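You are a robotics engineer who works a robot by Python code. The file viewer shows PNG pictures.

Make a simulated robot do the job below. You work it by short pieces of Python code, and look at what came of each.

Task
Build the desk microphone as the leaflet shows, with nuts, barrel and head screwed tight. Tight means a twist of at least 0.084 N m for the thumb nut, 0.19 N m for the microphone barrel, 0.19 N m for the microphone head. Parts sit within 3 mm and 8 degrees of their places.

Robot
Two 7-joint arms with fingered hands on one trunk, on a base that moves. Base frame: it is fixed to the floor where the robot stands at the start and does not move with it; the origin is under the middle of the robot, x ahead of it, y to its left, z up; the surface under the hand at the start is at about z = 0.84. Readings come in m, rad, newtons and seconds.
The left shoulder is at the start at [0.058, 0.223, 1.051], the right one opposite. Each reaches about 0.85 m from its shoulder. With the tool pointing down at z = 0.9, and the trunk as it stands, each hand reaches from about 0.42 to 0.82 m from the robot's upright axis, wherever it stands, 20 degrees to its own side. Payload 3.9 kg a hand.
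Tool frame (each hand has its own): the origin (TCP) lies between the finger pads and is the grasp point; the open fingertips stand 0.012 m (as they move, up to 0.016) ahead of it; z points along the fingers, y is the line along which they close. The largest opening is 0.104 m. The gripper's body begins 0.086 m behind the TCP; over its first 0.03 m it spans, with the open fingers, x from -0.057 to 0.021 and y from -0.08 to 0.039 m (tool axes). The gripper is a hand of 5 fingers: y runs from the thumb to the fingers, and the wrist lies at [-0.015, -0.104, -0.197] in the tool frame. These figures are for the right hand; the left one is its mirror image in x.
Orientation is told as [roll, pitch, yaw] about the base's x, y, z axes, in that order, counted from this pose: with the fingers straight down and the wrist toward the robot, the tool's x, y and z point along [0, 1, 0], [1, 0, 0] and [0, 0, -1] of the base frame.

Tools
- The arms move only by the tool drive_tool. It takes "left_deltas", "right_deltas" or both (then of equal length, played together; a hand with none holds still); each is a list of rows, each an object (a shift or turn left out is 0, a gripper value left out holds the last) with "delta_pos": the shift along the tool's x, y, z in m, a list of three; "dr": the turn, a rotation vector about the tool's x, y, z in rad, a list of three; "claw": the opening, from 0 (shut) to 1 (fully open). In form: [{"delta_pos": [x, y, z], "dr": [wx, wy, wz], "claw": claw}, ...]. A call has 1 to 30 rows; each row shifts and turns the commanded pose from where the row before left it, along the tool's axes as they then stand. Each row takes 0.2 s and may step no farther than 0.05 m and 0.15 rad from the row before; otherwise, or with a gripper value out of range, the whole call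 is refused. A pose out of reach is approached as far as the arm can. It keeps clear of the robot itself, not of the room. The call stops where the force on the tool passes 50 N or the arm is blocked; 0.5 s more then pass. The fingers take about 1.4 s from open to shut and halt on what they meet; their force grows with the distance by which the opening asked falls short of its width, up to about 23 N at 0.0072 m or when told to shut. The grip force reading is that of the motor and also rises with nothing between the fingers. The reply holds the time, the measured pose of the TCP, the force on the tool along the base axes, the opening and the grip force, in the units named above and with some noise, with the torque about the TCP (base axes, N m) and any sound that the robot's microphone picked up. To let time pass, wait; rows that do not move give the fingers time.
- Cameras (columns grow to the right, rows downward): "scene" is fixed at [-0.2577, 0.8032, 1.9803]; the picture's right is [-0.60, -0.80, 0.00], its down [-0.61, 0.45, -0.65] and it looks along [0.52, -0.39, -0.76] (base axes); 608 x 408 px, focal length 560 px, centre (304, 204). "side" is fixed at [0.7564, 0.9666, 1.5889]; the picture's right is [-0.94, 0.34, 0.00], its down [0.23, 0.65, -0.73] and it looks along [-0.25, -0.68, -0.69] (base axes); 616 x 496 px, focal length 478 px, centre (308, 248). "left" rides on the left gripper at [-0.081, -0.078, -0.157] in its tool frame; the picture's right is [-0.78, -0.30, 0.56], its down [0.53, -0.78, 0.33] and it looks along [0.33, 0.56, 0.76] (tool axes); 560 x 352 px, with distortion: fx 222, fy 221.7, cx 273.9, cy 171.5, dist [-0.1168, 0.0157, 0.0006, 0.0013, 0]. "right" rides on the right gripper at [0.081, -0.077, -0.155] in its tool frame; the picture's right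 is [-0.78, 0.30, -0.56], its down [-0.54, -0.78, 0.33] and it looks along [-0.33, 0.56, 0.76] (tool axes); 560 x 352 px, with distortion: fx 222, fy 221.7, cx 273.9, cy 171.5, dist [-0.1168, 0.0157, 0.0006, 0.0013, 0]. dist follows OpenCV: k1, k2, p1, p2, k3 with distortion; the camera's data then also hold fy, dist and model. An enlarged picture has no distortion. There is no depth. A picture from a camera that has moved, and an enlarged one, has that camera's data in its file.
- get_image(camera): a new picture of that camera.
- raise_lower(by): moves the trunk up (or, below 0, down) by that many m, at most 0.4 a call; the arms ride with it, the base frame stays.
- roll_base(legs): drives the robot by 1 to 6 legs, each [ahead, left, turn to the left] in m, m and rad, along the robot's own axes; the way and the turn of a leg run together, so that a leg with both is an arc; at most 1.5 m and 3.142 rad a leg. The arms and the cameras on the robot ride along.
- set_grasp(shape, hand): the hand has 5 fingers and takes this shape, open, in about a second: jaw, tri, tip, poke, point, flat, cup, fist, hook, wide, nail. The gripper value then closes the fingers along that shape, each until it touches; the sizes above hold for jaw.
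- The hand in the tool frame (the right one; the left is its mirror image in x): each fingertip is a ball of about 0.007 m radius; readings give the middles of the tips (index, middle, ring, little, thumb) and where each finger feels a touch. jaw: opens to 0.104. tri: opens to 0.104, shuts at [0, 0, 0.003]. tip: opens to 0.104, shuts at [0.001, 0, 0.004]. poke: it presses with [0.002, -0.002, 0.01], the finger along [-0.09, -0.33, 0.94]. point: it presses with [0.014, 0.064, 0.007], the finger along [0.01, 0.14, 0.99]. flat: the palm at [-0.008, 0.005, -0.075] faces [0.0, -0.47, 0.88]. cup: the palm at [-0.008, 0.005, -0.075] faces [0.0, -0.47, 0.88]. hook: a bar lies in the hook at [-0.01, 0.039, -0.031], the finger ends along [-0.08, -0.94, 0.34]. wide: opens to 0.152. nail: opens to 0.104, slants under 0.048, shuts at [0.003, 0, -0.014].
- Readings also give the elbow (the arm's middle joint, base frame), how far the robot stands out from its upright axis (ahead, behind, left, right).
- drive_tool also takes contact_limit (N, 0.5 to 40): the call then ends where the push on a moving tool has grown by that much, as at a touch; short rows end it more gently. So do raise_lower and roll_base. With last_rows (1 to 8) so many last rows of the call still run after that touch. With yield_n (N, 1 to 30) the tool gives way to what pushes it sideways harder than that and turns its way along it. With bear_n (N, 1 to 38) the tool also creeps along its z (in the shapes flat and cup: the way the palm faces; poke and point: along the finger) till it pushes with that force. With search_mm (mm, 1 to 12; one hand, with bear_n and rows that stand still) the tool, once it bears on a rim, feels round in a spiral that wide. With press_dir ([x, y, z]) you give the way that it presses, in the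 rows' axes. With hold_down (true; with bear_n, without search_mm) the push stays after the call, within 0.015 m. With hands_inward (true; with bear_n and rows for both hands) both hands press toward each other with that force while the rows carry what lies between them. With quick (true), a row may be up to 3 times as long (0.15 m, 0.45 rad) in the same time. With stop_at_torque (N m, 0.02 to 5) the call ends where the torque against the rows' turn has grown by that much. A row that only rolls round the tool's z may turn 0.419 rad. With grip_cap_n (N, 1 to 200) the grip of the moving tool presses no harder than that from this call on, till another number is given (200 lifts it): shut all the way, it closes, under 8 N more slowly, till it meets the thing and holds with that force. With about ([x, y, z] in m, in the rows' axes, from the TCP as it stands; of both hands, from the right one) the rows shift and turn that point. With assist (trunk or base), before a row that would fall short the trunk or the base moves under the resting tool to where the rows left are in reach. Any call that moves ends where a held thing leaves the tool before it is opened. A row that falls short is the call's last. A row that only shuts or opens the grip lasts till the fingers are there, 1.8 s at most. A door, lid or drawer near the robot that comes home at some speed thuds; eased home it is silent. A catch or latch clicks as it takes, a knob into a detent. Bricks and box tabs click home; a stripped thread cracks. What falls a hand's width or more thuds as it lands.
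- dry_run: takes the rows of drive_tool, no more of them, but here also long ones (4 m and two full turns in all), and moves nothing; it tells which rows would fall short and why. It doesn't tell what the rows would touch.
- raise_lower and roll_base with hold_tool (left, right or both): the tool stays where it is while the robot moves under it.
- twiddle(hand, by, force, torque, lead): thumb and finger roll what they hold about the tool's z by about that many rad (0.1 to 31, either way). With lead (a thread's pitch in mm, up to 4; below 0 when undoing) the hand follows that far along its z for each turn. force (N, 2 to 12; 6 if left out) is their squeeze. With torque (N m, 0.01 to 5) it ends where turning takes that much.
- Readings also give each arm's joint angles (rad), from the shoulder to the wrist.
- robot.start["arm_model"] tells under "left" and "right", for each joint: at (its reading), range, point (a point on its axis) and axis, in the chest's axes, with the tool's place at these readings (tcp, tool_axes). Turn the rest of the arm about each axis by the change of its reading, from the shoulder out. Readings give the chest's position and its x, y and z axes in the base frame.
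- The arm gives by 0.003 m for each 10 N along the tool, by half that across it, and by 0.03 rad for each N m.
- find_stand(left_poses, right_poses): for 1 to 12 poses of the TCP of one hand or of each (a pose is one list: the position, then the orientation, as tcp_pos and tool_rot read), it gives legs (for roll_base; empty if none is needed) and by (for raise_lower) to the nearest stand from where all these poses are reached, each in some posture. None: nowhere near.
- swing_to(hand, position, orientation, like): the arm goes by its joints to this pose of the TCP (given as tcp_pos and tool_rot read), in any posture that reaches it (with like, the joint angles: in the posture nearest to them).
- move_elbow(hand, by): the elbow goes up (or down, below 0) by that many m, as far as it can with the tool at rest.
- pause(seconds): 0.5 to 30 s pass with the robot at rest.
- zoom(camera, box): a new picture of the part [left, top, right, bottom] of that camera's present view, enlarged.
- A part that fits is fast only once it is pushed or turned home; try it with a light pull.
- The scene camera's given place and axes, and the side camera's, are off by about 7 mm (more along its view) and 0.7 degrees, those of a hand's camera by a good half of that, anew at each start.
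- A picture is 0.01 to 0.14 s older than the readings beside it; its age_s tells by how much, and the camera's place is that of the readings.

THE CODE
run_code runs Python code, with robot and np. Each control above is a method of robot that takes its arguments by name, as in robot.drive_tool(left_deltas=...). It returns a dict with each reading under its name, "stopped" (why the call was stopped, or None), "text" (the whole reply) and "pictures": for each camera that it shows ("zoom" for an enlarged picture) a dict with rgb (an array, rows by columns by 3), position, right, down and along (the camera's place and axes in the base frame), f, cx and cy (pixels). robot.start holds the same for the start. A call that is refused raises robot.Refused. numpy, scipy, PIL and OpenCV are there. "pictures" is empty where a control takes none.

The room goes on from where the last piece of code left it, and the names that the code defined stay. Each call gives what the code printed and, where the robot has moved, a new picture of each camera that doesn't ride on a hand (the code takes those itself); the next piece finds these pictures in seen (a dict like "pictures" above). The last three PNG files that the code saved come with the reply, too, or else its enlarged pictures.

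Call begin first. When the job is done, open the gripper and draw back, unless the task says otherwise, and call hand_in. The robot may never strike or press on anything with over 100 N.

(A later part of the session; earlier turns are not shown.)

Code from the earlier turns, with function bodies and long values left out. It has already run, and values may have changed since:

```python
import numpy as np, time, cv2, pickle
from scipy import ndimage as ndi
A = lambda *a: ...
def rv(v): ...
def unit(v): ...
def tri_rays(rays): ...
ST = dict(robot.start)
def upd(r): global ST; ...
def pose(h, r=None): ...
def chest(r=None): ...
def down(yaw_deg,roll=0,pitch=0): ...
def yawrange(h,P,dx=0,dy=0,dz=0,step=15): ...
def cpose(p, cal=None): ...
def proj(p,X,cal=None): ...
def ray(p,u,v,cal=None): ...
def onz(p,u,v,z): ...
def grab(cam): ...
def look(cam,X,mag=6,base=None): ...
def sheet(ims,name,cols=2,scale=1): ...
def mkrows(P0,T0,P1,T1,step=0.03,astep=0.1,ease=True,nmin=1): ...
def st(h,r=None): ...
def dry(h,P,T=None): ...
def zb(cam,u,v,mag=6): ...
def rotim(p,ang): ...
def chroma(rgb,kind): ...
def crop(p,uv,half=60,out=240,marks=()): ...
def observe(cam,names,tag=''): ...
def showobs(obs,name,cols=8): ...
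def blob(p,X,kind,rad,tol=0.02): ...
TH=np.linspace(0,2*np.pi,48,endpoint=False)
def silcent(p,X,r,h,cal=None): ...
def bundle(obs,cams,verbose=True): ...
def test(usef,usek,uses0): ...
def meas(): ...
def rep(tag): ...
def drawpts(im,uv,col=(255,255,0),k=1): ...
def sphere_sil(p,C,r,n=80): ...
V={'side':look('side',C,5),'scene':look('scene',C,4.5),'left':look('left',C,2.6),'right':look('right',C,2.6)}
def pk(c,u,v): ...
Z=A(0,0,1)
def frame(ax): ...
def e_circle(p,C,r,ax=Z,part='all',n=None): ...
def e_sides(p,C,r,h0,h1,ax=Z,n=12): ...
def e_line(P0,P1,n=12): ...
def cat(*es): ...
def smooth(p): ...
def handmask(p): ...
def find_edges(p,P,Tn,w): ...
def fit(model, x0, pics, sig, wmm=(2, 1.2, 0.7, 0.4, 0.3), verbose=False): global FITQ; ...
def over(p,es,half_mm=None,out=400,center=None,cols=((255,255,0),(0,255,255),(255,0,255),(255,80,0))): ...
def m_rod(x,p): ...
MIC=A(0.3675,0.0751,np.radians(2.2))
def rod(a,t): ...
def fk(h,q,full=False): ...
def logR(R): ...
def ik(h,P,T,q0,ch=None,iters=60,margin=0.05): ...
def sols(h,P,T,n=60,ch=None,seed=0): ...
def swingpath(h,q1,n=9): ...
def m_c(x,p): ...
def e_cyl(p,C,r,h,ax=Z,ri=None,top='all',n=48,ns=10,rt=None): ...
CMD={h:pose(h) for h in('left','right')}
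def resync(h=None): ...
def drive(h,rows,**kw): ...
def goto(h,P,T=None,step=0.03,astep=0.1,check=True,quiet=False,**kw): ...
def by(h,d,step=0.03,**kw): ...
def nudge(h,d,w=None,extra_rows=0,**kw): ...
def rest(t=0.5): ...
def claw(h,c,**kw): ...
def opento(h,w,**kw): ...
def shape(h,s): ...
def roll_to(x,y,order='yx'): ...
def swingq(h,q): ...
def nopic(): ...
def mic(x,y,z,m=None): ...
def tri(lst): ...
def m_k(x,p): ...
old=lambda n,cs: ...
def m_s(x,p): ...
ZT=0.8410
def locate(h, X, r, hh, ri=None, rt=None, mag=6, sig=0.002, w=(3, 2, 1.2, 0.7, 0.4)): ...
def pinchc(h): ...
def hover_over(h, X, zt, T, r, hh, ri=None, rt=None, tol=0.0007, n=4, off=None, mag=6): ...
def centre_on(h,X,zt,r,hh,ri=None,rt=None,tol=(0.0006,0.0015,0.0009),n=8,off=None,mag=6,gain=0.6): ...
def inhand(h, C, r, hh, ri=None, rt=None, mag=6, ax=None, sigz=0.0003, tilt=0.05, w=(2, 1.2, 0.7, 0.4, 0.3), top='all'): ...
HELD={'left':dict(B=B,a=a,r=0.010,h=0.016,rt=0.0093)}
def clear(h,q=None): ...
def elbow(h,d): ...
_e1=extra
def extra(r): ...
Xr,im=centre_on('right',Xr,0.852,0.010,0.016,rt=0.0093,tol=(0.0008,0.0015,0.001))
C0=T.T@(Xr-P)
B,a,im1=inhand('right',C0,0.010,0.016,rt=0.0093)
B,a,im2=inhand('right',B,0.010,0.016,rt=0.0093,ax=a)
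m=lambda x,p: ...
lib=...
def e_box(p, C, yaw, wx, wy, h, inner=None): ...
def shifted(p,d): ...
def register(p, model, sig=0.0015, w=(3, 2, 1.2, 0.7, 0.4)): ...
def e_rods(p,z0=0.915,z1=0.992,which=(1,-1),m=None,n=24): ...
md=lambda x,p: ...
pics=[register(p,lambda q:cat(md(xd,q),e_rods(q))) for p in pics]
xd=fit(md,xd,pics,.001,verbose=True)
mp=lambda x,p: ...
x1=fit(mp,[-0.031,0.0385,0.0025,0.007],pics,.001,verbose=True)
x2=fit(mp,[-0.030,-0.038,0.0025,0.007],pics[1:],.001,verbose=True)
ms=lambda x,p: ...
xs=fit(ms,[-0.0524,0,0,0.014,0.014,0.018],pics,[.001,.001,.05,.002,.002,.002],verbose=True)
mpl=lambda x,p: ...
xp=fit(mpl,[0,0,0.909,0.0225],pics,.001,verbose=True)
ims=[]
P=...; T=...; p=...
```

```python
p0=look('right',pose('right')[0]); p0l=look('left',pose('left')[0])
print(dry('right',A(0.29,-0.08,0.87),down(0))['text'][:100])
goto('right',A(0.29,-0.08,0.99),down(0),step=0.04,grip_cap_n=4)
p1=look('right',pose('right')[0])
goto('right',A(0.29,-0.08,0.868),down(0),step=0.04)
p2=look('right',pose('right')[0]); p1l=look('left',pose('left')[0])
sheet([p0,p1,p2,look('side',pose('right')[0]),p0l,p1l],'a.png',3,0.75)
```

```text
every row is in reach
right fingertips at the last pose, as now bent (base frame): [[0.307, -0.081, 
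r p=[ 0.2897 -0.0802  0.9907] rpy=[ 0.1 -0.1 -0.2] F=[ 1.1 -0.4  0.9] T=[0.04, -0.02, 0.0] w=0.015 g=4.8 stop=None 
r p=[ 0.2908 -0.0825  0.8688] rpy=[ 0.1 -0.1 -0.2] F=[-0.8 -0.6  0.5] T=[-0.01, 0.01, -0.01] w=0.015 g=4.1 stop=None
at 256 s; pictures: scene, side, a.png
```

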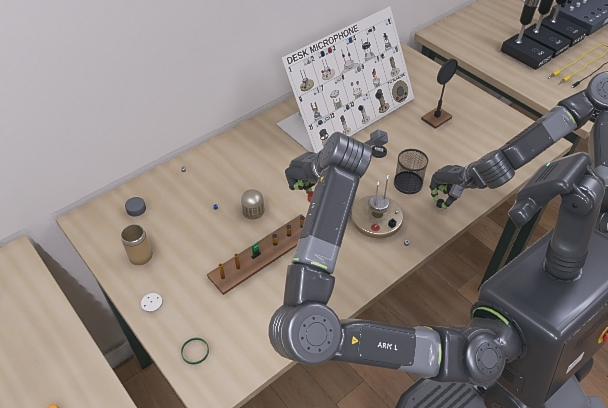

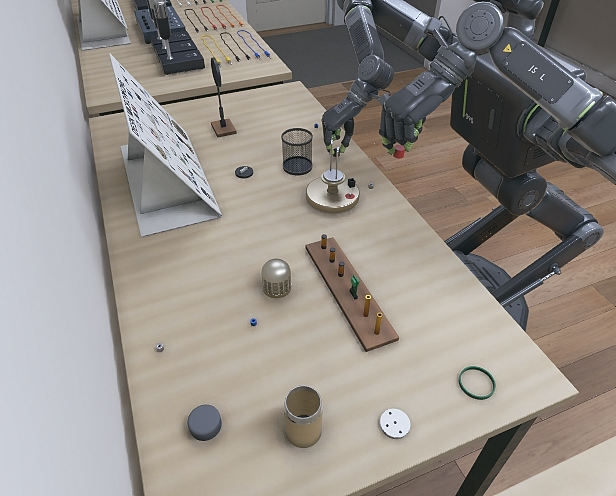

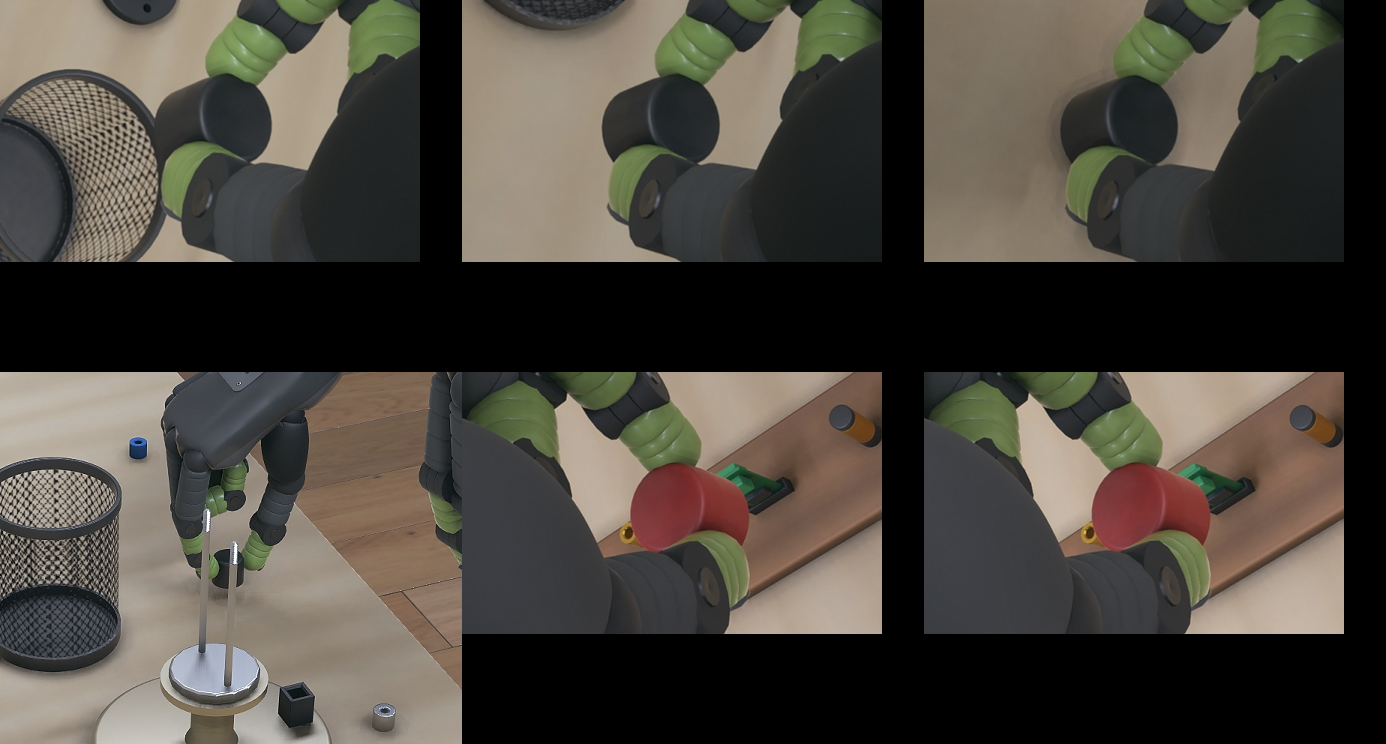

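```python
r=goto('right',A(0.29,-0.08,0.852),down(0),step=0.004,contact_limit=2)
opento('right',0.034); by('right',A(0,0,0.05),0.015,quiet=True)
shape('right','tri'); opento('right',0.036); rest()
print(ST['right_fingertips'],ST['right_grip_width'])
Xr,im,q=locate('right',A(0.29,-0.084,ZT),0.010,0.016,rt=0.0093,sig=0.004,w=(5,3,2,1.2,0.7,0.4)); print(Xr,q)
sheet([im,look('right',pose('right')[0],3)],'a.png')
```

```text
r p=[ 0.2908 -0.0824  0.8568] rpy=[ 0.1 -0.1 -0.2] F=[-0.6 -0.4  1.1] T=[0.0, 0.04, 0.0] w=0.0149 g=4.1 stop=stopped in row 7 (right hand): the force on the tool changed by as much as was asked; the commanded pose now lies on the row's line, as far along as the tool got stopped in row 7 (right hand): the force on the tool changed by as much as was asked; the commanded pose now lies on the row's line, as far along as the tool got
[[0.0089, 0.024, 0.0043], [-0.0093, 0.0255, 0.0043], [-0.0253, -0.0072, -0.0551], [-0.037, -0.0073, -0.062], [0.0, -0.0259, 0.003]] 0.0363
[ 0.2938 -0.0842  0.841 ] 0.62
at 265 s; pictures: scene, side, a.png
```

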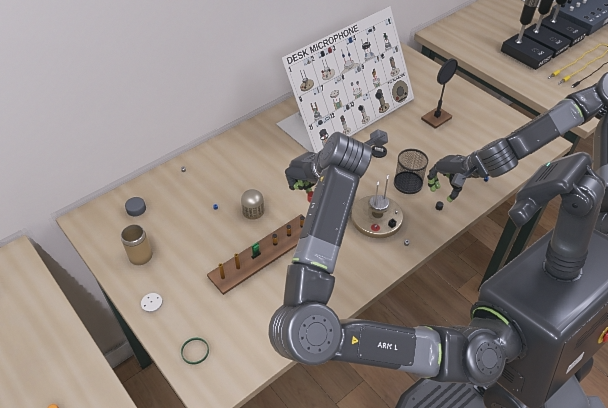

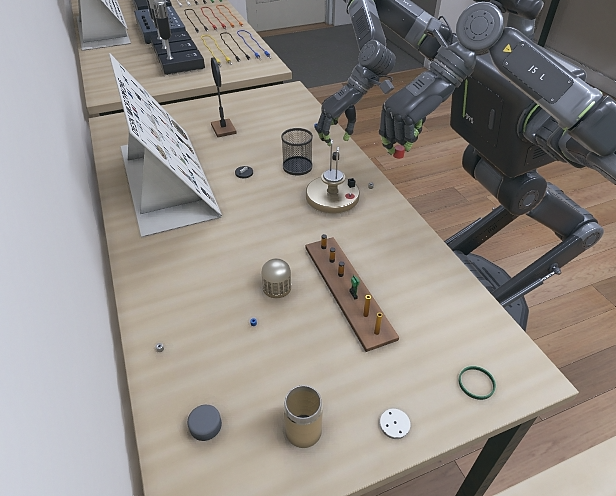

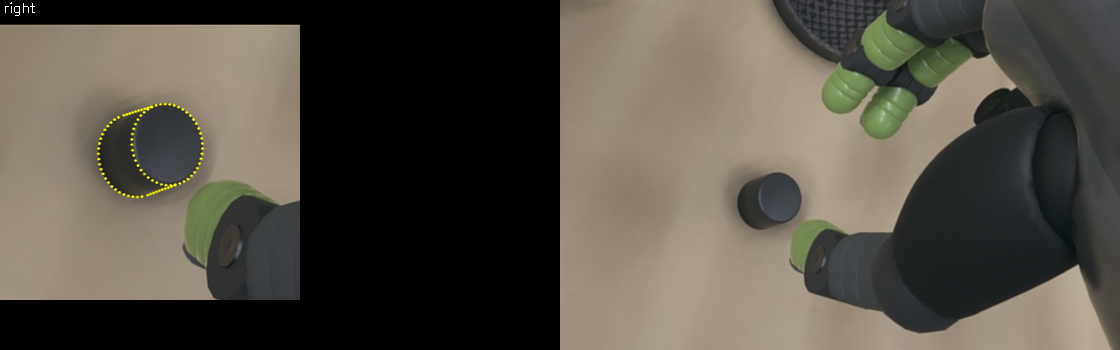

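```python
lib = r'''
def short(s): return None if not s else s.replace('the force on the tool changed by as much as was asked','touch').split('; the commanded')[0][:160]
def st(h,r=None):
    r=r or ST
    f=r.get(h+'_mean force',r[h+'_contact_force'])
    return f"{h[0]} p={np.array(r[h+'_tcp_pos'])} rpy={np.degrees(r[h+'_tool_rot']).round(1)} F={np.array(f).round(1)} T={r[h+'_ft_torque']} w={r[h+'_grip_width']} g={r[h+'_finger_force']}"+(f" STOP={short(r['stopped'])}" if r['stopped'] else '')
def extra(r):
    keys=('time','left_','right_','trunk travel','robot x','stands out','chest ','stopped')
    return ' | '.join(l for l in r['text'].split('\n') if l and not l.startswith(keys) and 'joints allow' not in l)
'''
open('lib9.py','a').write(lib); exec(lib)
XBK=Xr.copy()
goto('left',A(0.29,0.24,0.868),down(0),step=0.04,quiet=True); print(clear('left'))
r=goto('left',A(0.29,0.24,0.852),down(0),step=0.004,contact_limit=2)
opento('left',0.034); by('left',A(0,0,0.04),0.015,quiet=True)
shape('left','tri'); opento('left',0.036); rest()
Xr,im,q=locate('left',A(0.291,0.241,ZT),0.010,0.016,rt=0.0093,sig=0.004,w=(5,3,2,1.2,0.7,0.4)); print(Xr,q)
OFF3=A(0,-0.001,0.0037)
goto('left',A(Xr[0],Xr[1],0.852)-down(0)@OFF3,down(0),step=0.01,quiet=True)
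Xr,im=centre_on('left',Xr,0.852,0.010,0.016,rt=0.0093,tol=(0.0012,0.0015,0.001),off=OFF3)
P,T=pose('left'); C0=T.T@(Xr-P); print(C0)
r=claw('left',0,grip_cap_n=8); rest(); print(st('left'),ST['left_touch'],ST['left_fingertips'])
B,a,im1=inhand('left',C0,0.010,0.016,rt=0.0093)
by('left',A(0,0,0.03),0.008); rest()
B,a,im2=inhand('left',B,0.010,0.016,rt=0.0093,ax=a)
P,T=pose('left'); 
sheet([im1,im2]+[over(p,e_cyl(p,P+T@B,0.010,0.016,T@a,rt=0.0093),22,400) for p in [look('side',P),look('right',P)] if p],'a.png',4)
```

```text
table 163mm
l p=[0.2908 0.2407 0.8556] rpy=[-0.1 -0.2  0.1] F=[1.  0.2 2.2] T=[0.0, -0.06, 0.03] w=0.015 g=6.4 STOP=stopped in row 6 (left hand): touch 
[0.2925 0.2441 0.841 ] 0.64
 tool err mm [[-1.4, -0.3, 1.5], [-0.2, 0.6, 0.6]] q 0.61
[-0.0002 -0.0004  0.0153]
l p=[0.2932 0.2433 0.8566] rpy=[-0.1 -0.1  0.1] F=[0.1 0.  0.7] T=[-0.02, -0.04, 0.02] w=0.0125 g=7.3 [[-0.0055, 0.0092, 0.0045], [0.0056, 0.0081, 0.0042], None, None, [-0.0004, -0.0088, 0.0038]] [[-0.0078, 0.0121, 0.0036], [0.0088, 0.0118, 0.0048], [0.0239, -0.0071, -0.0641], [0.0365, -0.0067, -0.07], [0.0007, -0.0154, 0.0032]]
 in hand: bottom [-0.38  1.04 15.41] tilt deg [0.3 1.7] q [0.43]
l p=[0.2936 0.2452 0.886 ] rpy=[-0.1 -0.1  0.1] F=[0.5 0.3 0. ] T=[0.04, 0.01, 0.01] w=0.0132 g=8.2 
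 in hand: bottom [-1.04  0.26 15.58] tilt deg [0.8 3. ] q [0.41]
at 284 s; pictures: scene, side, a.png
```

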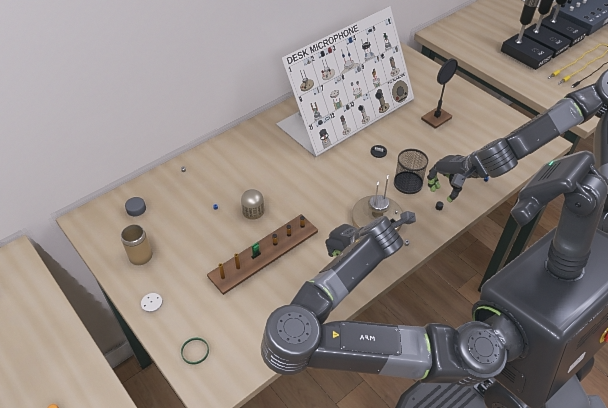

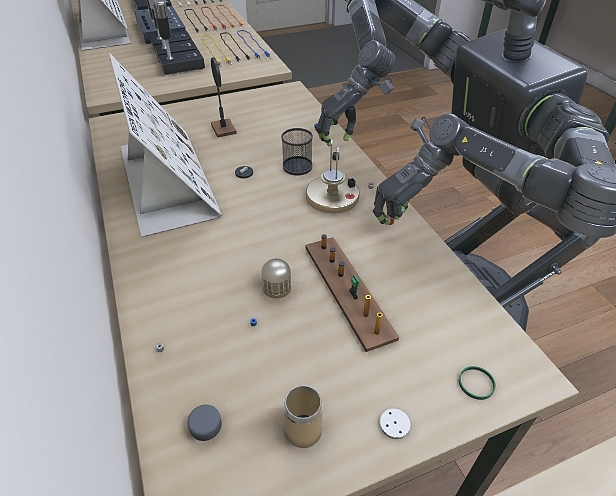

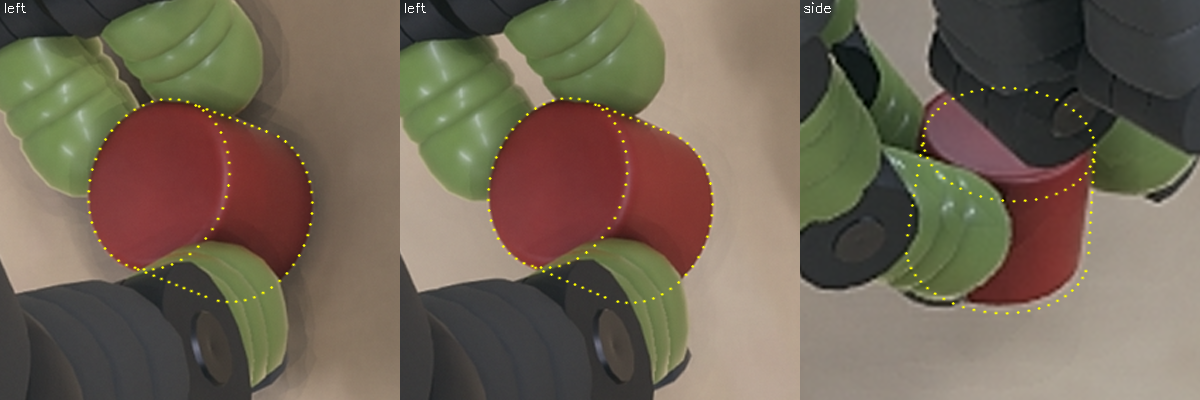

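```python
lib = r'''
ZB=0.8611; ZP=0.9091; ZR=0.996
def e_dot(p): return e_circle(p,mic(-0.0301,0.038,ZB+0.0002),0.0119)
def e_sock(p): return e_box(p,mic(-0.052,0,ZB),MIC[2],0.0146,0.0146,0.018)
def e_pin(p,s): return e_cyl(p,mic(-0.030,0.038*s,ZB),0.0029,0.007,top='far',n=24,ns=5)
def e_plat(p): return e_circle(p,mic(0,0,ZP),0.0239,part='far')
def hullmask(p,pts,grow=3):
    m=np.zeros(p['rgb'].shape[:2],np.uint8); uv=proj(p,pts); cv2.fillConvexPoly(m,cv2.convexHull(np.clip(uv,-5000,5000).astype(np.int32)),1)
    return ndi.binary_dilation(m>0,iterations=grow)
def cylpts(B,a,r,h):
    u,v,a=frame(a); c=r*(np.outer(np.cos(TH),u)+np.outer(np.sin(TH),v)); return np.vstack([B+c,B+a*h+c])
def part_edges(H,B,a,p,spin=0):
    if 'model' in H: return H['model'](p,B,a,spin)
    return e_cyl(p,B,H['r'],H['h'],a,ri=H.get('ri'),rt=H.get('rt'),top=H.get('top','all'))
def measure(h,X,static,cams,mags=None,sig=(0.0012,0.0012,0.0008),tilt=0.035,show=True,half=None,regsig=0.0012,w=(2,1.2,0.7,0.4,0.3)):
    # pose of the held part in the frame of the base model. X: the point to look at
    H=HELD[h]; pics=[]; mags=mags or {}
    P,T=pose(h); B0=P+T@H['B']; a0=T@H['a']; own=None
    for c in cams:
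        p=look(c,X,mags.get(c,6))
        if p is None: continue
        p['excl']=hullmask(p,cylpts(B0,a0,H['r']+0.0008,H['h']))
        s=static[c] if isinstance(static,dict) else static
        q=register(p,s,regsig); q['excl']=None; q['static']=s; pics.append(q)
        if c==h: own=q['reg']
    if own is not None: B0=B0-own
    def un(x):
        a=unit(a0+A(x[3],x[4],0)); return B0+a0*H['h']/2+x[:3]-a*H['h']/2,a
    m=lambda x,p: part_edges(H,*un(x),p,x[5])
    x=fit(m,np.zeros(6),pics,[*sig,tilt,tilt,0.03],w); B,a=un(x)
    info=dict(B=B,a=a,spin=x[5],own=own,pics=pics,q=list(FITQ),regq=[p['regq'] for p in pics],reg=[(p['reg']*1000).round(1).tolist() for p in pics],x=x)
    if show: info['ims']=[over(p,[m(x,p),p['static'](p)],half or 30,400,center=X) for p in pics]
    return info
def adopt(h,M):
    P,T=pose(h); own=M['own'] if M['own'] is not None else 0
    HELD[h]['B']=T.T@(M['B']+own-P); HELD[h]['a']=T.T@M['a']
def upright(h,yaw):
    # tool orientation with this yaw that makes the held part's axis vertical
    T=down(yaw); a=T@HELD[h]['a']; w=np.cross(a,Z); return rv(w/np.linalg.norm(w)*np.arcsin(np.linalg.norm(w)))@T if np.linalg.norm(w)>1e-6 else T
def rep(M,X): print(' off mm',((M['B']-X)*1000).round(2),'tilt',np.degrees(M['a'][:2]).round(1),'q',M['q'],'regq',M['regq'],'reg',M['reg'])
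'''
open('lib10.py','w').write(lib); exec(lib)
HELD['left']=dict(B=B,a=a,r=0.010,h=0.016,rt=0.0093)
PIN=mic(-0.030,0.038,ZB+0.008)
Tw=upright('left',40)
goto('left',A(0.30,0.20,0.91),Tw,quiet=True)
goto('left',PIN+A(-0.02,0.025,0.018)-Tw@B,Tw,step=0.015,quiet=True)
goto('left',PIN+A(0,0,0.012)-Tw@B,Tw,step=0.008); rest()
stat=lambda p: cat(e_dot(p),e_sock(p),e_pin(p,1),e_plat(p))
M=measure('left',PIN,stat,['left','side','scene'],{'left':4},half=45); rep(M,PIN)
sheet(M['ims'],'a.png',3)
```

```text
l p=[0.3352 0.1124 0.8984] rpy=[ 1.  -3.1 39.8] F=[-0.7  0.8 -0.3] T=[0.0, 0.02, 0.01] w=0.0129 g=8.4 
 off mm [-0.37  0.51 12.9 ] tilt [-0.6 -0.5] q [0.53, 0.23, 0.06] regq [0.53, 0.43, 0.39] reg [[-0.2, -1.1, 0.2], [-0.3, -0.3, 0.0], [0.1, 0.2, -0.0]]
at 290 s; pictures: scene, side, a.png
```

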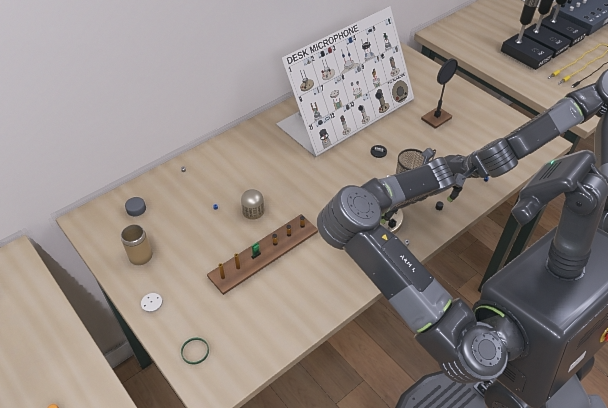

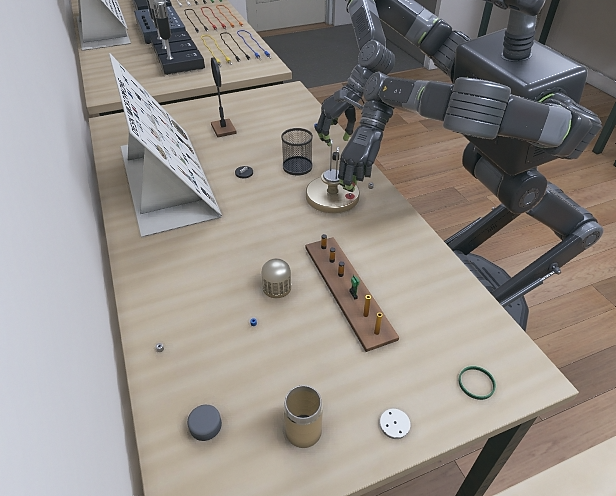

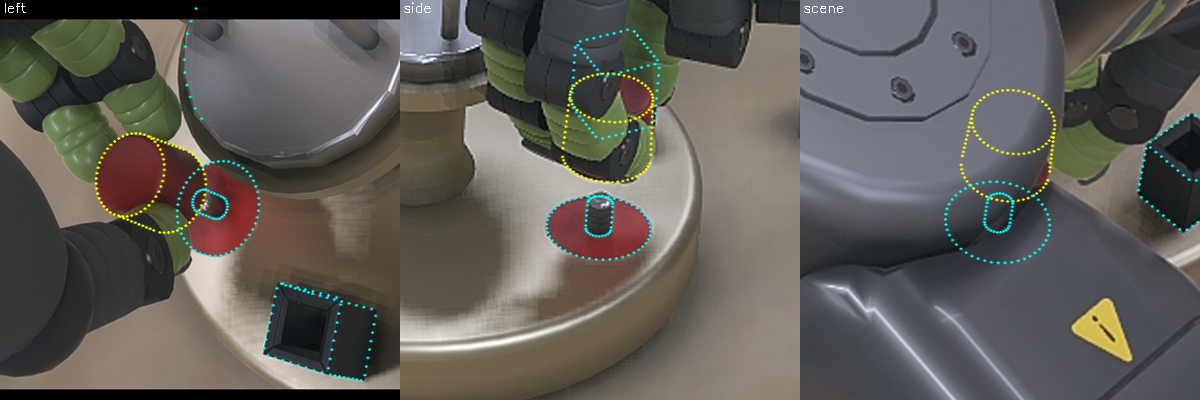

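```python
by('left',A(0.0003,-0.0004,-0.011),0.004); rest()
stat=lambda p: cat(e_dot(p),e_sock(p),e_plat(p))
M=measure('left',PIN,stat,['left','side'],{'left':4},half=35); rep(M,PIN)
sheet(M['ims'],'a.png',3)
```

```text
l p=[0.3339 0.1123 0.8862] rpy=[ 0.9 -3.  39.8] F=[0.6 0.4 0.4] T=[0.05, 0.0, -0.02] w=0.0129 g=7.7 
 off mm [-0.02  0.62  1.71] tilt [-1.1 -0.2] q [0.45, 0.28] regq [0.42, 0.27] reg [[-0.8, -0.2, -0.0], [-0.3, -0.5, -0.4]]
at 292 s; pictures: scene, side, a.png
```

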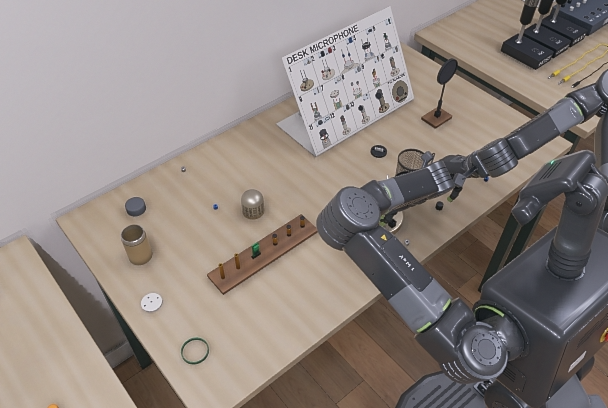

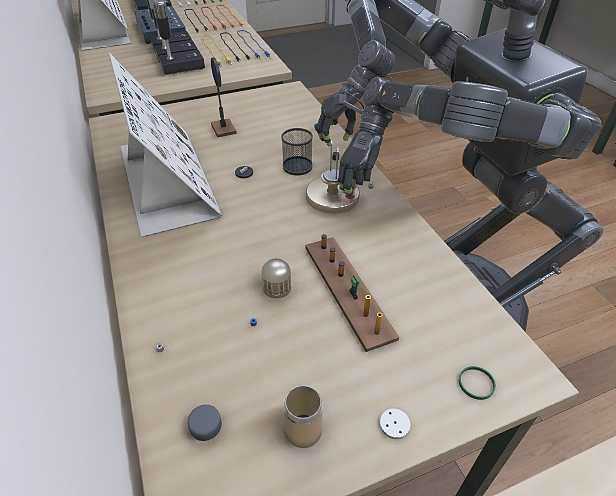

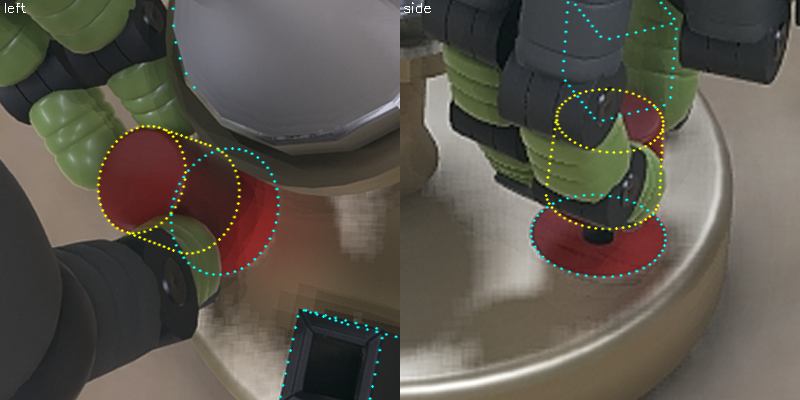

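```python
def push(h,depth,lim,step=0.001,lat=(0,0),**kw):
    P,T=CMD[h]; n=int(np.ceil(depth/step)); rows=[{'delta_pos':(T.T@A(lat[0]*(i==0),lat[1]*(i==0),-depth/n)).tolist()} for i in range(n)]
    r=drive(h,rows,contact_limit=lim,**kw); s=r['stopped']; e=extra(r); rest(); print(st(h),'|',short(s),e); return s
push('left',0.012,3,lat=(0,-0.0004))
M=measure('left',PIN,stat,['left','side'],{'left':4},half=35); rep(M,PIN)
sheet(M['ims'],'a.png',3)
```

```text
l p=[0.3343 0.1127 0.8762] rpy=[ 1.  -3.  39.8] F=[0.3 0.8 1.5] T=[-0.02, 0.03, 0.0] w=0.0111 g=8.2 | stopped in row 12 (left hand): touch heard: snap
 off mm [ 0.12  0.48 -8.42] tilt [0.  1.2] q [0.38, 0.23] regq [0.4, 0.16] reg [[-0.5, -0.3, 0.6], [-0.5, 0.3, -0.2]]
at 296 s; pictures: scene, side, a.png
```

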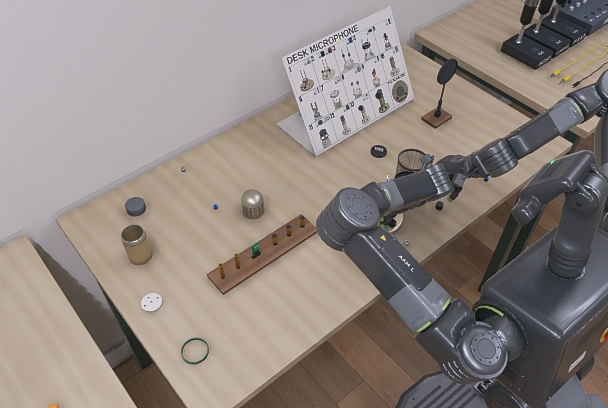

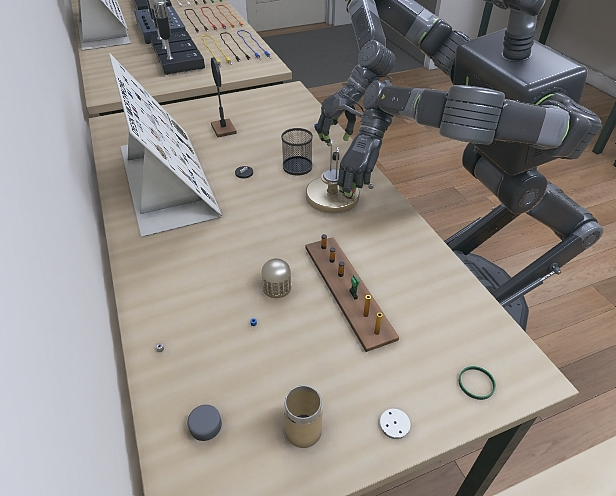

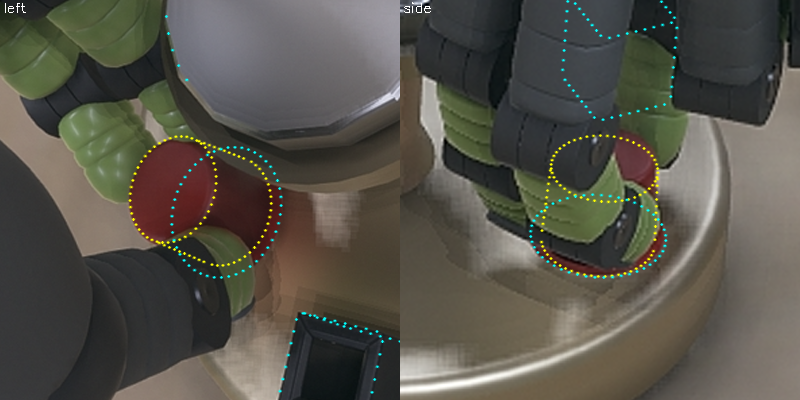

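```python
push('left',0.003,4,step=0.0005)
push('left',-0.0,4) if False else None
P,T=CMD['left']; r=drive('left',[{'delta_pos':(T.T@A(0,0,0.0005)).tolist()}]*6,contact_limit=6); rest(); print(st('left'),extra(r),short(r['stopped']))
nopic()
```

```text
l p=[0.3339 0.112  0.8769] rpy=[ 0.9 -3.2 39.8] F=[0.4 0.6 4.7] T=[0.0, 0.01, 0.03] w=0.0115 g=8.4 | None 
l p=[0.3336 0.1119 0.8773] rpy=[ 0.9 -3.2 39.8] F=[2.9 0.6 1.2] T=[-0.02, -0.03, -0.02] w=0.0127 g=8.2  None
at 300 s; pictures: scene, side, a.png
```

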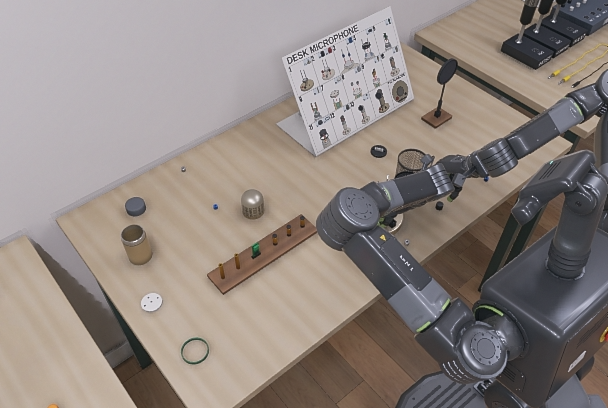

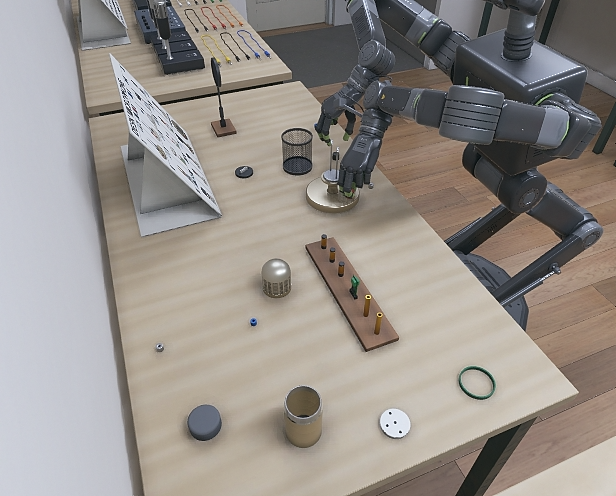

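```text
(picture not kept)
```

```python
P,T=CMD['left']; r=drive('left',[{'delta_pos':(T.T@A(0,0,0.0005)).tolist()}]*8,contact_limit=2.5); s=r['stopped']; e=extra(r); rest(); print(st('left'),short(s),e)
opento('left',0.034); print(st('left'))
by('left',A(-0.004,0.005,0.025),0.008,quiet=True); by('left',A(-0.03,0.05,0.02),0.015,quiet=True); goto('left',A(0.30,0.27,1.0),down(10),quiet=True); rest()
ims=[]
pics=[look(c,mic(-0.02,0,0.9),4) for c in('side','scene')]+[look('left',mic(-0.02,0,0.9),3)]
def m_mic(x,p): 
    global MIC
    old=MIC; MIC=x[:3]; e=cat(e_sock(p),e_rods(p),e_plat(p)); MIC=old; return e
x=fit(m_mic,MIC,pics,[.002,.002,.03],verbose=True)
sheet([over(p,[m_mic(x,p),e_cyl(p,mic(-0.03,0.038,ZB,x),0.010,0.016,rt=0.0093)],75,400,center=mic(-0.02,0,0.9)) for p in pics],'a.png',3)
```

```text
l p=[0.3362 0.1111 0.8781] rpy=[ 0.9 -3.  39.7] F=[-0.5  1.3 -0.9] T=[-0.04, 0.06, 0.0] w=0.013 g=7.8 stopped in row 5 (left hand): touch 
l p=[0.3362 0.1107 0.8783] rpy=[ 0.9 -3.2 39.7] F=[-0.1  0.4 -0.2] T=[0.03, 0.01, 0.03] w=0.0333 g=0.1
fit [0.3677 0.0755 0.0367] support [0.71, 0.3, 0.76]
at 310 s; pictures: scene, side, a.png
```

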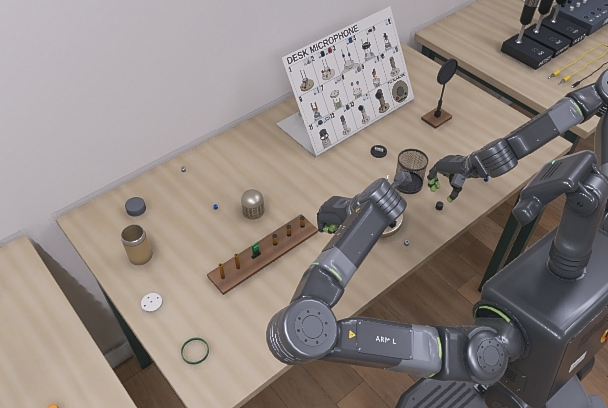

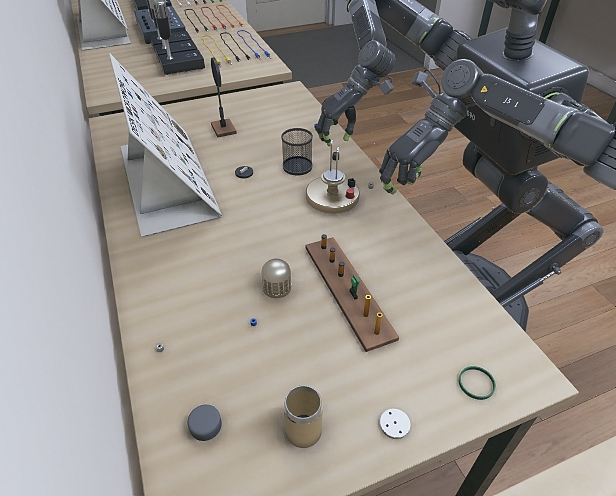

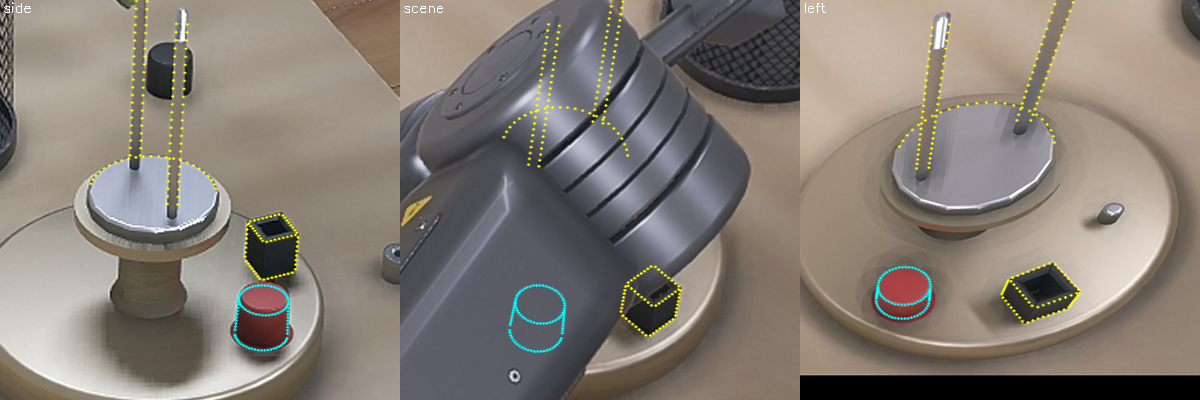

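```python
goto('right',A(XBK[0],XBK[1],0.852)-down(0)@OFF3,down(0),step=0.012,quiet=True)
Xr,im=centre_on('right',XBK,0.852,0.010,0.016,rt=0.0093,tol=(0.0012,0.0015,0.001),off=OFF3)
P,T=pose('right'); C0=T.T@(Xr-P)
r=claw('right',0,grip_cap_n=8); rest(); print(st('right'),ST['right_touch'])
by('right',A(0,0,0.04),0.01); rest()
B,a,im2=inhand('right',C0,0.010,0.016,rt=0.0093)
HELD['right']=dict(B=B,a=a,r=0.010,h=0.016,rt=0.0093)
PIN=mic(-0.030,-0.038,ZB+0.008)
Tw=upright('right',-36)
goto('right',A(0.29,-0.03,0.905),Tw,quiet=True)
goto('right',PIN+A(-0.015,-0.02,0.016)-Tw@B,Tw,step=0.015,quiet=True)
goto('right',PIN+A(0,0,0.012)-Tw@B,Tw,step=0.008); rest(); print(clear('right'))
e_red=lambda p: e_cyl(p,mic(-0.03,0.038,ZB),0.010,0.016,rt=0.0093)
stat=lambda p: cat(e_red(p),e_sock(p),e_pin(p,-1),e_plat(p))
M=measure('right',PIN,stat,['right','left','side'],{'right':3.5,'left':4},half=45); rep(M,PIN)
sheet([im2]+M['ims'],'a.png',4)
```

```text
tool err mm [[-1.2, 0.3, -3.5], [0.9, -1.2, -0.1]] q 0.63
r p=[ 0.2957 -0.0835  0.8558] rpy=[-0.1 -0.1 -0.1] F=[ 0.2 -0.1  0.8] T=[0.05, 0.02, -0.01] w=0.0116 g=6.3 [[0.0074, 0.0073, 0.0041], [-0.0049, 0.0067, 0.0048], None, None, [0.0016, -0.01, 0.0035]]
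r p=[ 0.2973 -0.0834  0.8964] rpy=[-0.1 -0.1 -0.1] F=[ 0.2 -1.  -1.1] T=[0.0, -0.02, -0.01] w=0.0119 g=8.0 
 in hand: bottom [ 0.67 -0.04 14.75] tilt deg [1.  2.1] q [0.36]
r p=[0.3388 0.0374 0.8957] rpy=[  0.8  -2.1 -35.7] F=[-0.1 -0.2  0.1] T=[-0.01, 0.04, 0.03] w=0.0116 g=7.9 
mic 85mm
 off mm [ 0.84  2.1  12.13] tilt [-0.4 -1.7] q [0.42, 0.24, 0.19] regq [0.43, 0.54, 0.64] reg [[0.1, 0.7, -0.4], [-0.9, -0.8, 1.0], [-0.5, -0.7, -0.0]]
at 324 s; pictures: scene, side, a.png
```

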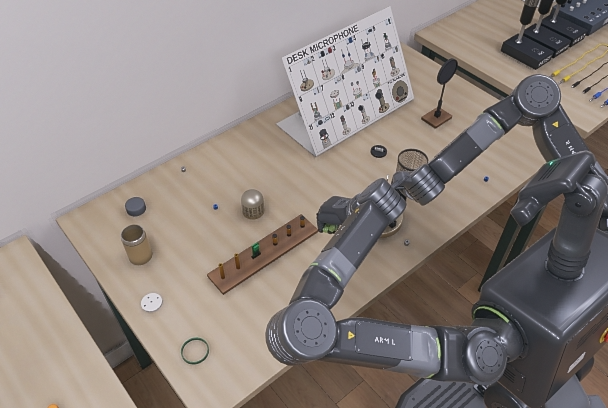

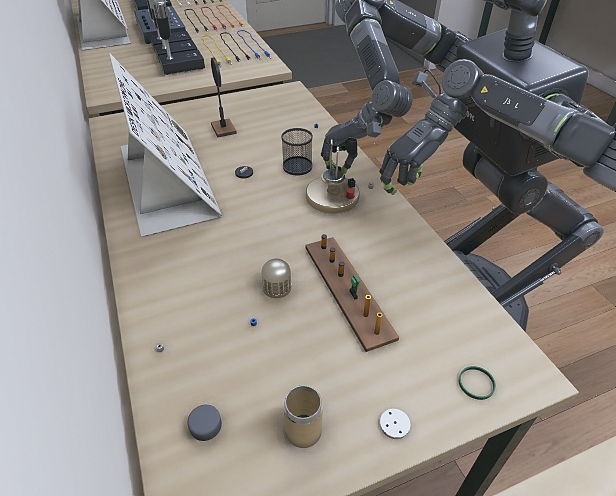

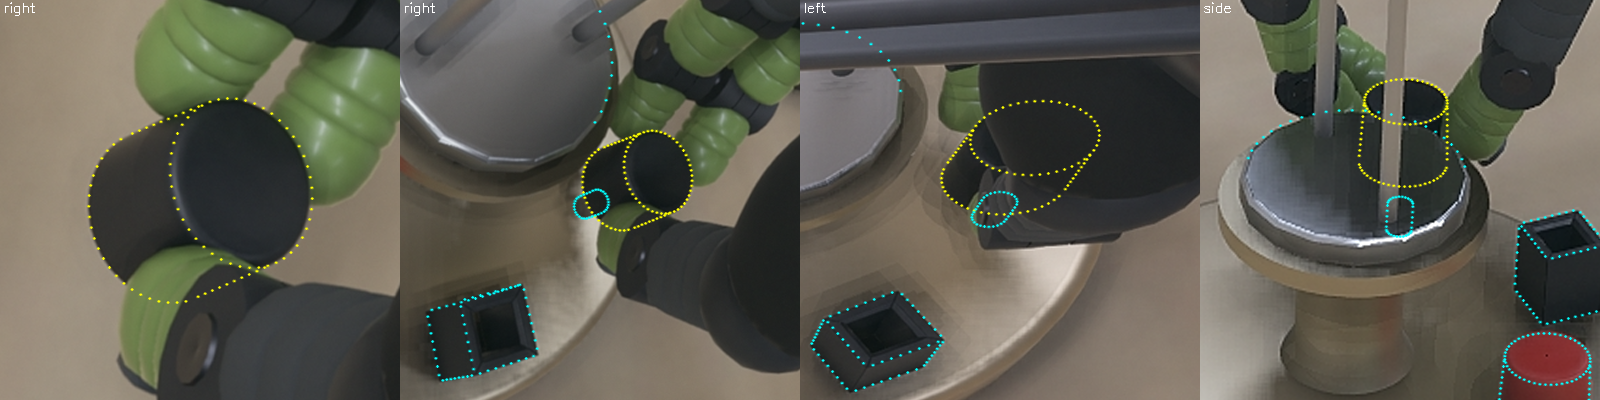

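```python
lib = r'''
def servo(h,X,gap,static,cams,mags=None,tol=0.0006,ztol=0.0012,n=8,gain=0.7,Xlook=None,**kw):
    # bring the middle of the held part's bottom to gap above X
    log=[]
    for k in range(n):
        rest(); M=measure(h,X if Xlook is None else Xlook,static,cams,mags,**kw); e=X+A(0,0,gap)-M['B']; log.append((-e*1000).round(1).tolist())
        if (np.linalg.norm(e[:2])<tol and abs(e[2])<ztol) or k==n-1: break
        if np.linalg.norm(e[:2])>0.006: print('too far'); break
        d=e*gain if np.linalg.norm(e)<0.003 else e*0.95
        if np.linalg.norm(d)>0.005: by(h,d,0.004,quiet=True)
        else: nudge(h,d)
    print(' servo',log); rep(M,X); return M
def push(h,depth,lim,step=0.001,lat=(0,0),**kw):
    P,T=CMD[h]; n=int(np.ceil(abs(depth)/step)); rows=[{'delta_pos':(T.T@A(lat[0]*(i==0),lat[1]*(i==0),-depth/n)).tolist()} for i in range(n)]
    r=drive(h,rows,contact_limit=lim,**kw); s=r['stopped']; e=extra(r); rest(); print(st(h),'|',short(s),e); return s
'''
open('lib10.py','a').write(lib); exec(lib)
stat=lambda p: cat(e_red(p),e_sock(p),e_plat(p))
M=servo('right',PIN,0.0025,stat,['right'],{'right':3},half=45,sig=(0.0012,0.0012,0.0003))
sheet(M['ims'],'a.png',4)
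```

```text
servo [[0.8, 1.7, 9.4], [-0.4, -0.7, -0.8], [1.0, 0.9, -0.6], [-0.7, 0.5, 0.5], [-0.2, -0.8, 0.3], [-0.8, 0.4, 1.6], [0.2, -0.9, -1.6], [0.4, 0.7, 0.2]]
 off mm [0.42 0.71 2.74] tilt [ 0.5 -1.7] q [0.36] regq [0.56] reg [[-0.8, 0.7, -0.7]]
at 332 s; pictures: scene, side, a.png
```

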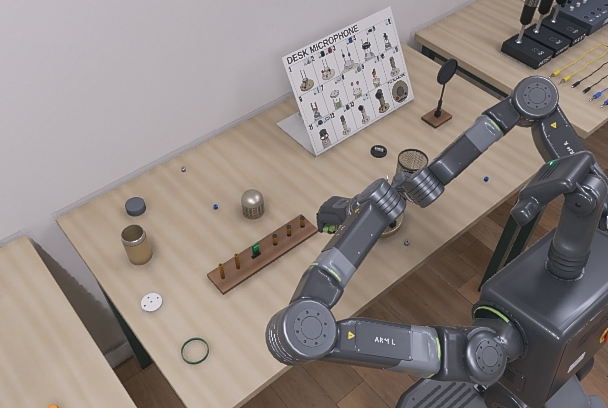

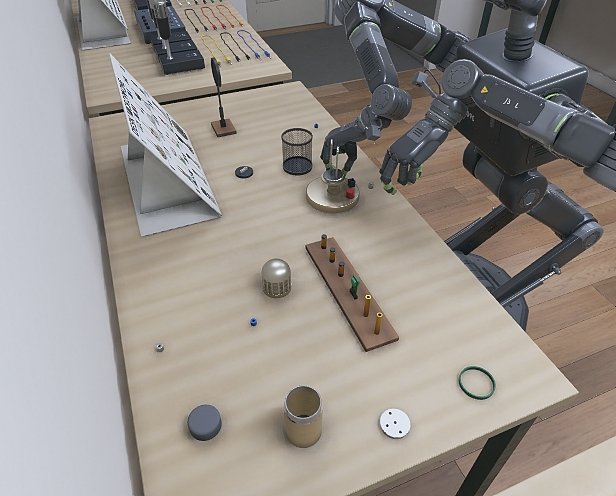

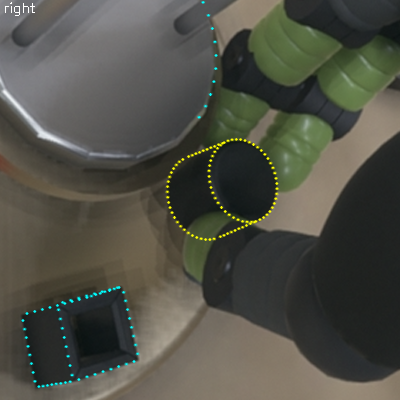

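```python
push('right',0.014,3,lat=(-0.0002,-0.0003))
M=measure('right',PIN,stat,['right'],{'right':3},half=45,sig=(0.0012,0.0012,0.0005)); rep(M,PIN)
sheet(M['ims'],'a.png',3)
```

```text
r p=[0.3384 0.0342 0.8754] rpy=[  0.8  -1.8 -35.9] F=[-2.4  0.2  1.7] T=[0.02, 0.0, -0.02] w=0.0117 g=7.5 | stopped in row 13 (right hand): touch heard: snap
 off mm [ 0.13 -0.29 -8.34] tilt [ 0.3 -0.9] q [0.32] regq [0.5] reg [[-1.5, -0.4, -0.1]]
at 336 s; pictures: scene, side, a.png
```

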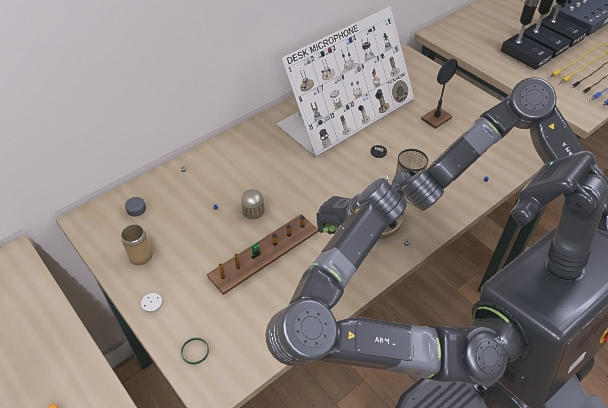

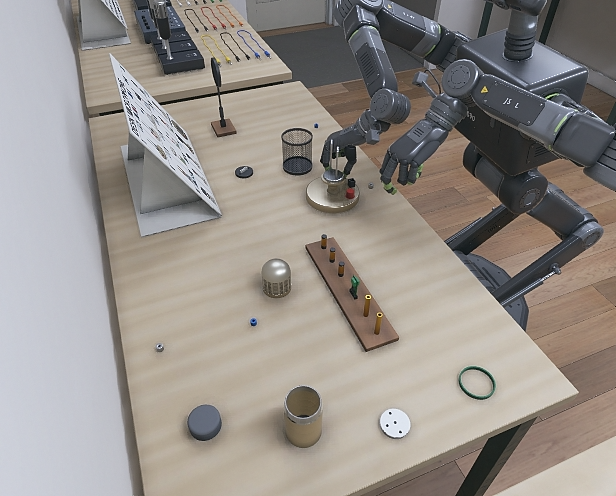

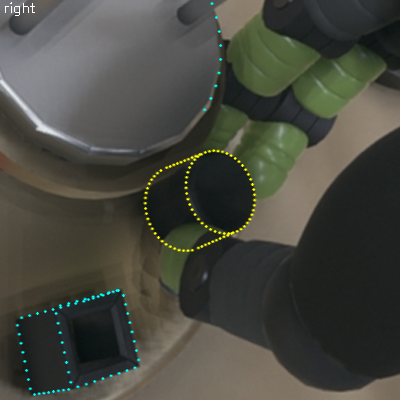

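```python
push('right',0.003,4,step=0.0005)
push('right',-0.002,8,step=0.001)
opento('right',0.032)
by('right',A(-0.004,-0.005,0.025),0.008,quiet=True); by('right',A(-0.04,-0.04,0.01),0.015,quiet=True)
goto('left',A(0.30,0.33,1.02),down(10),quiet=True)
opento('right',0.028)
X=A(0.284,-0.2635,ZT)
goto('right',A(X[0],X[1],0.885),down(0),quiet=True); rest()
Xr,im,q=locate('right',X,0.006,0.010,ri=0.0025); print(Xr,q,ST['right_fingertips'])
goto('right',A(Xr[0],Xr[1],0.8525)-down(0)@OFF3,down(0),step=0.008,quiet=True)
Xr,im=centre_on('right',Xr,0.8495,0.006,0.010,ri=0.0025,tol=(0.001,0.0015,0.0007),off=OFF3); print(st('right'))
pics=[look(c,mic(-0.02,0,0.9),4) for c in('side','scene')]
x=fit(m_mic,MIC,pics,[.002,.002,.03],verbose=True)
sheet([im]+[over(p,[m_mic(x,p),e_cyl(p,mic(-0.03,-0.038,ZB,x),0.010,0.016,rt=0.0093)],75,400,center=mic(-0.02,0,0.9)) for p in pics],'a.png',3)
```

```text
r p=[0.3384 0.0344 0.8753] rpy=[  0.7  -2.  -35.7] F=[-2.2 -1.   2.5] T=[-0.01, 0.02, 0.01] w=0.0114 g=7.9 | stopped in row 6 (right hand): touch 
r p=[0.3382 0.0344 0.876 ] rpy=[  0.9  -2.  -35.8] F=[-1.9 -0.9 -2. ] T=[-0.04, -0.01, 0.03] w=0.0108 g=8.3 | None 
[ 0.2849 -0.2634  0.841 ] 0.84 [[0.0083, 0.0213, 0.0035], [-0.0092, 0.0205, 0.0035], [-0.0253, -0.0071, -0.0545], [-0.0373, -0.0085, -0.0623], [0.0007, -0.0218, 0.0027]]
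 tool err mm [[-0.5, 1.3, 3.3], [1.4, 0.5, 2.4], [0.3, 1.0, -0.2]] q 0.8
r p=[ 0.2855 -0.2636  0.853 ] rpy=[ 0.1 -0.1 -0.2] F=[ 0.1 -0.  -0. ] T=[0.01, 0.02, -0.04] w=0.0272 g=0.0
fit [0.3678 0.0753 0.0397] support [0.85, 0.6]
at 355 s; pictures: scene, side, a.png
```

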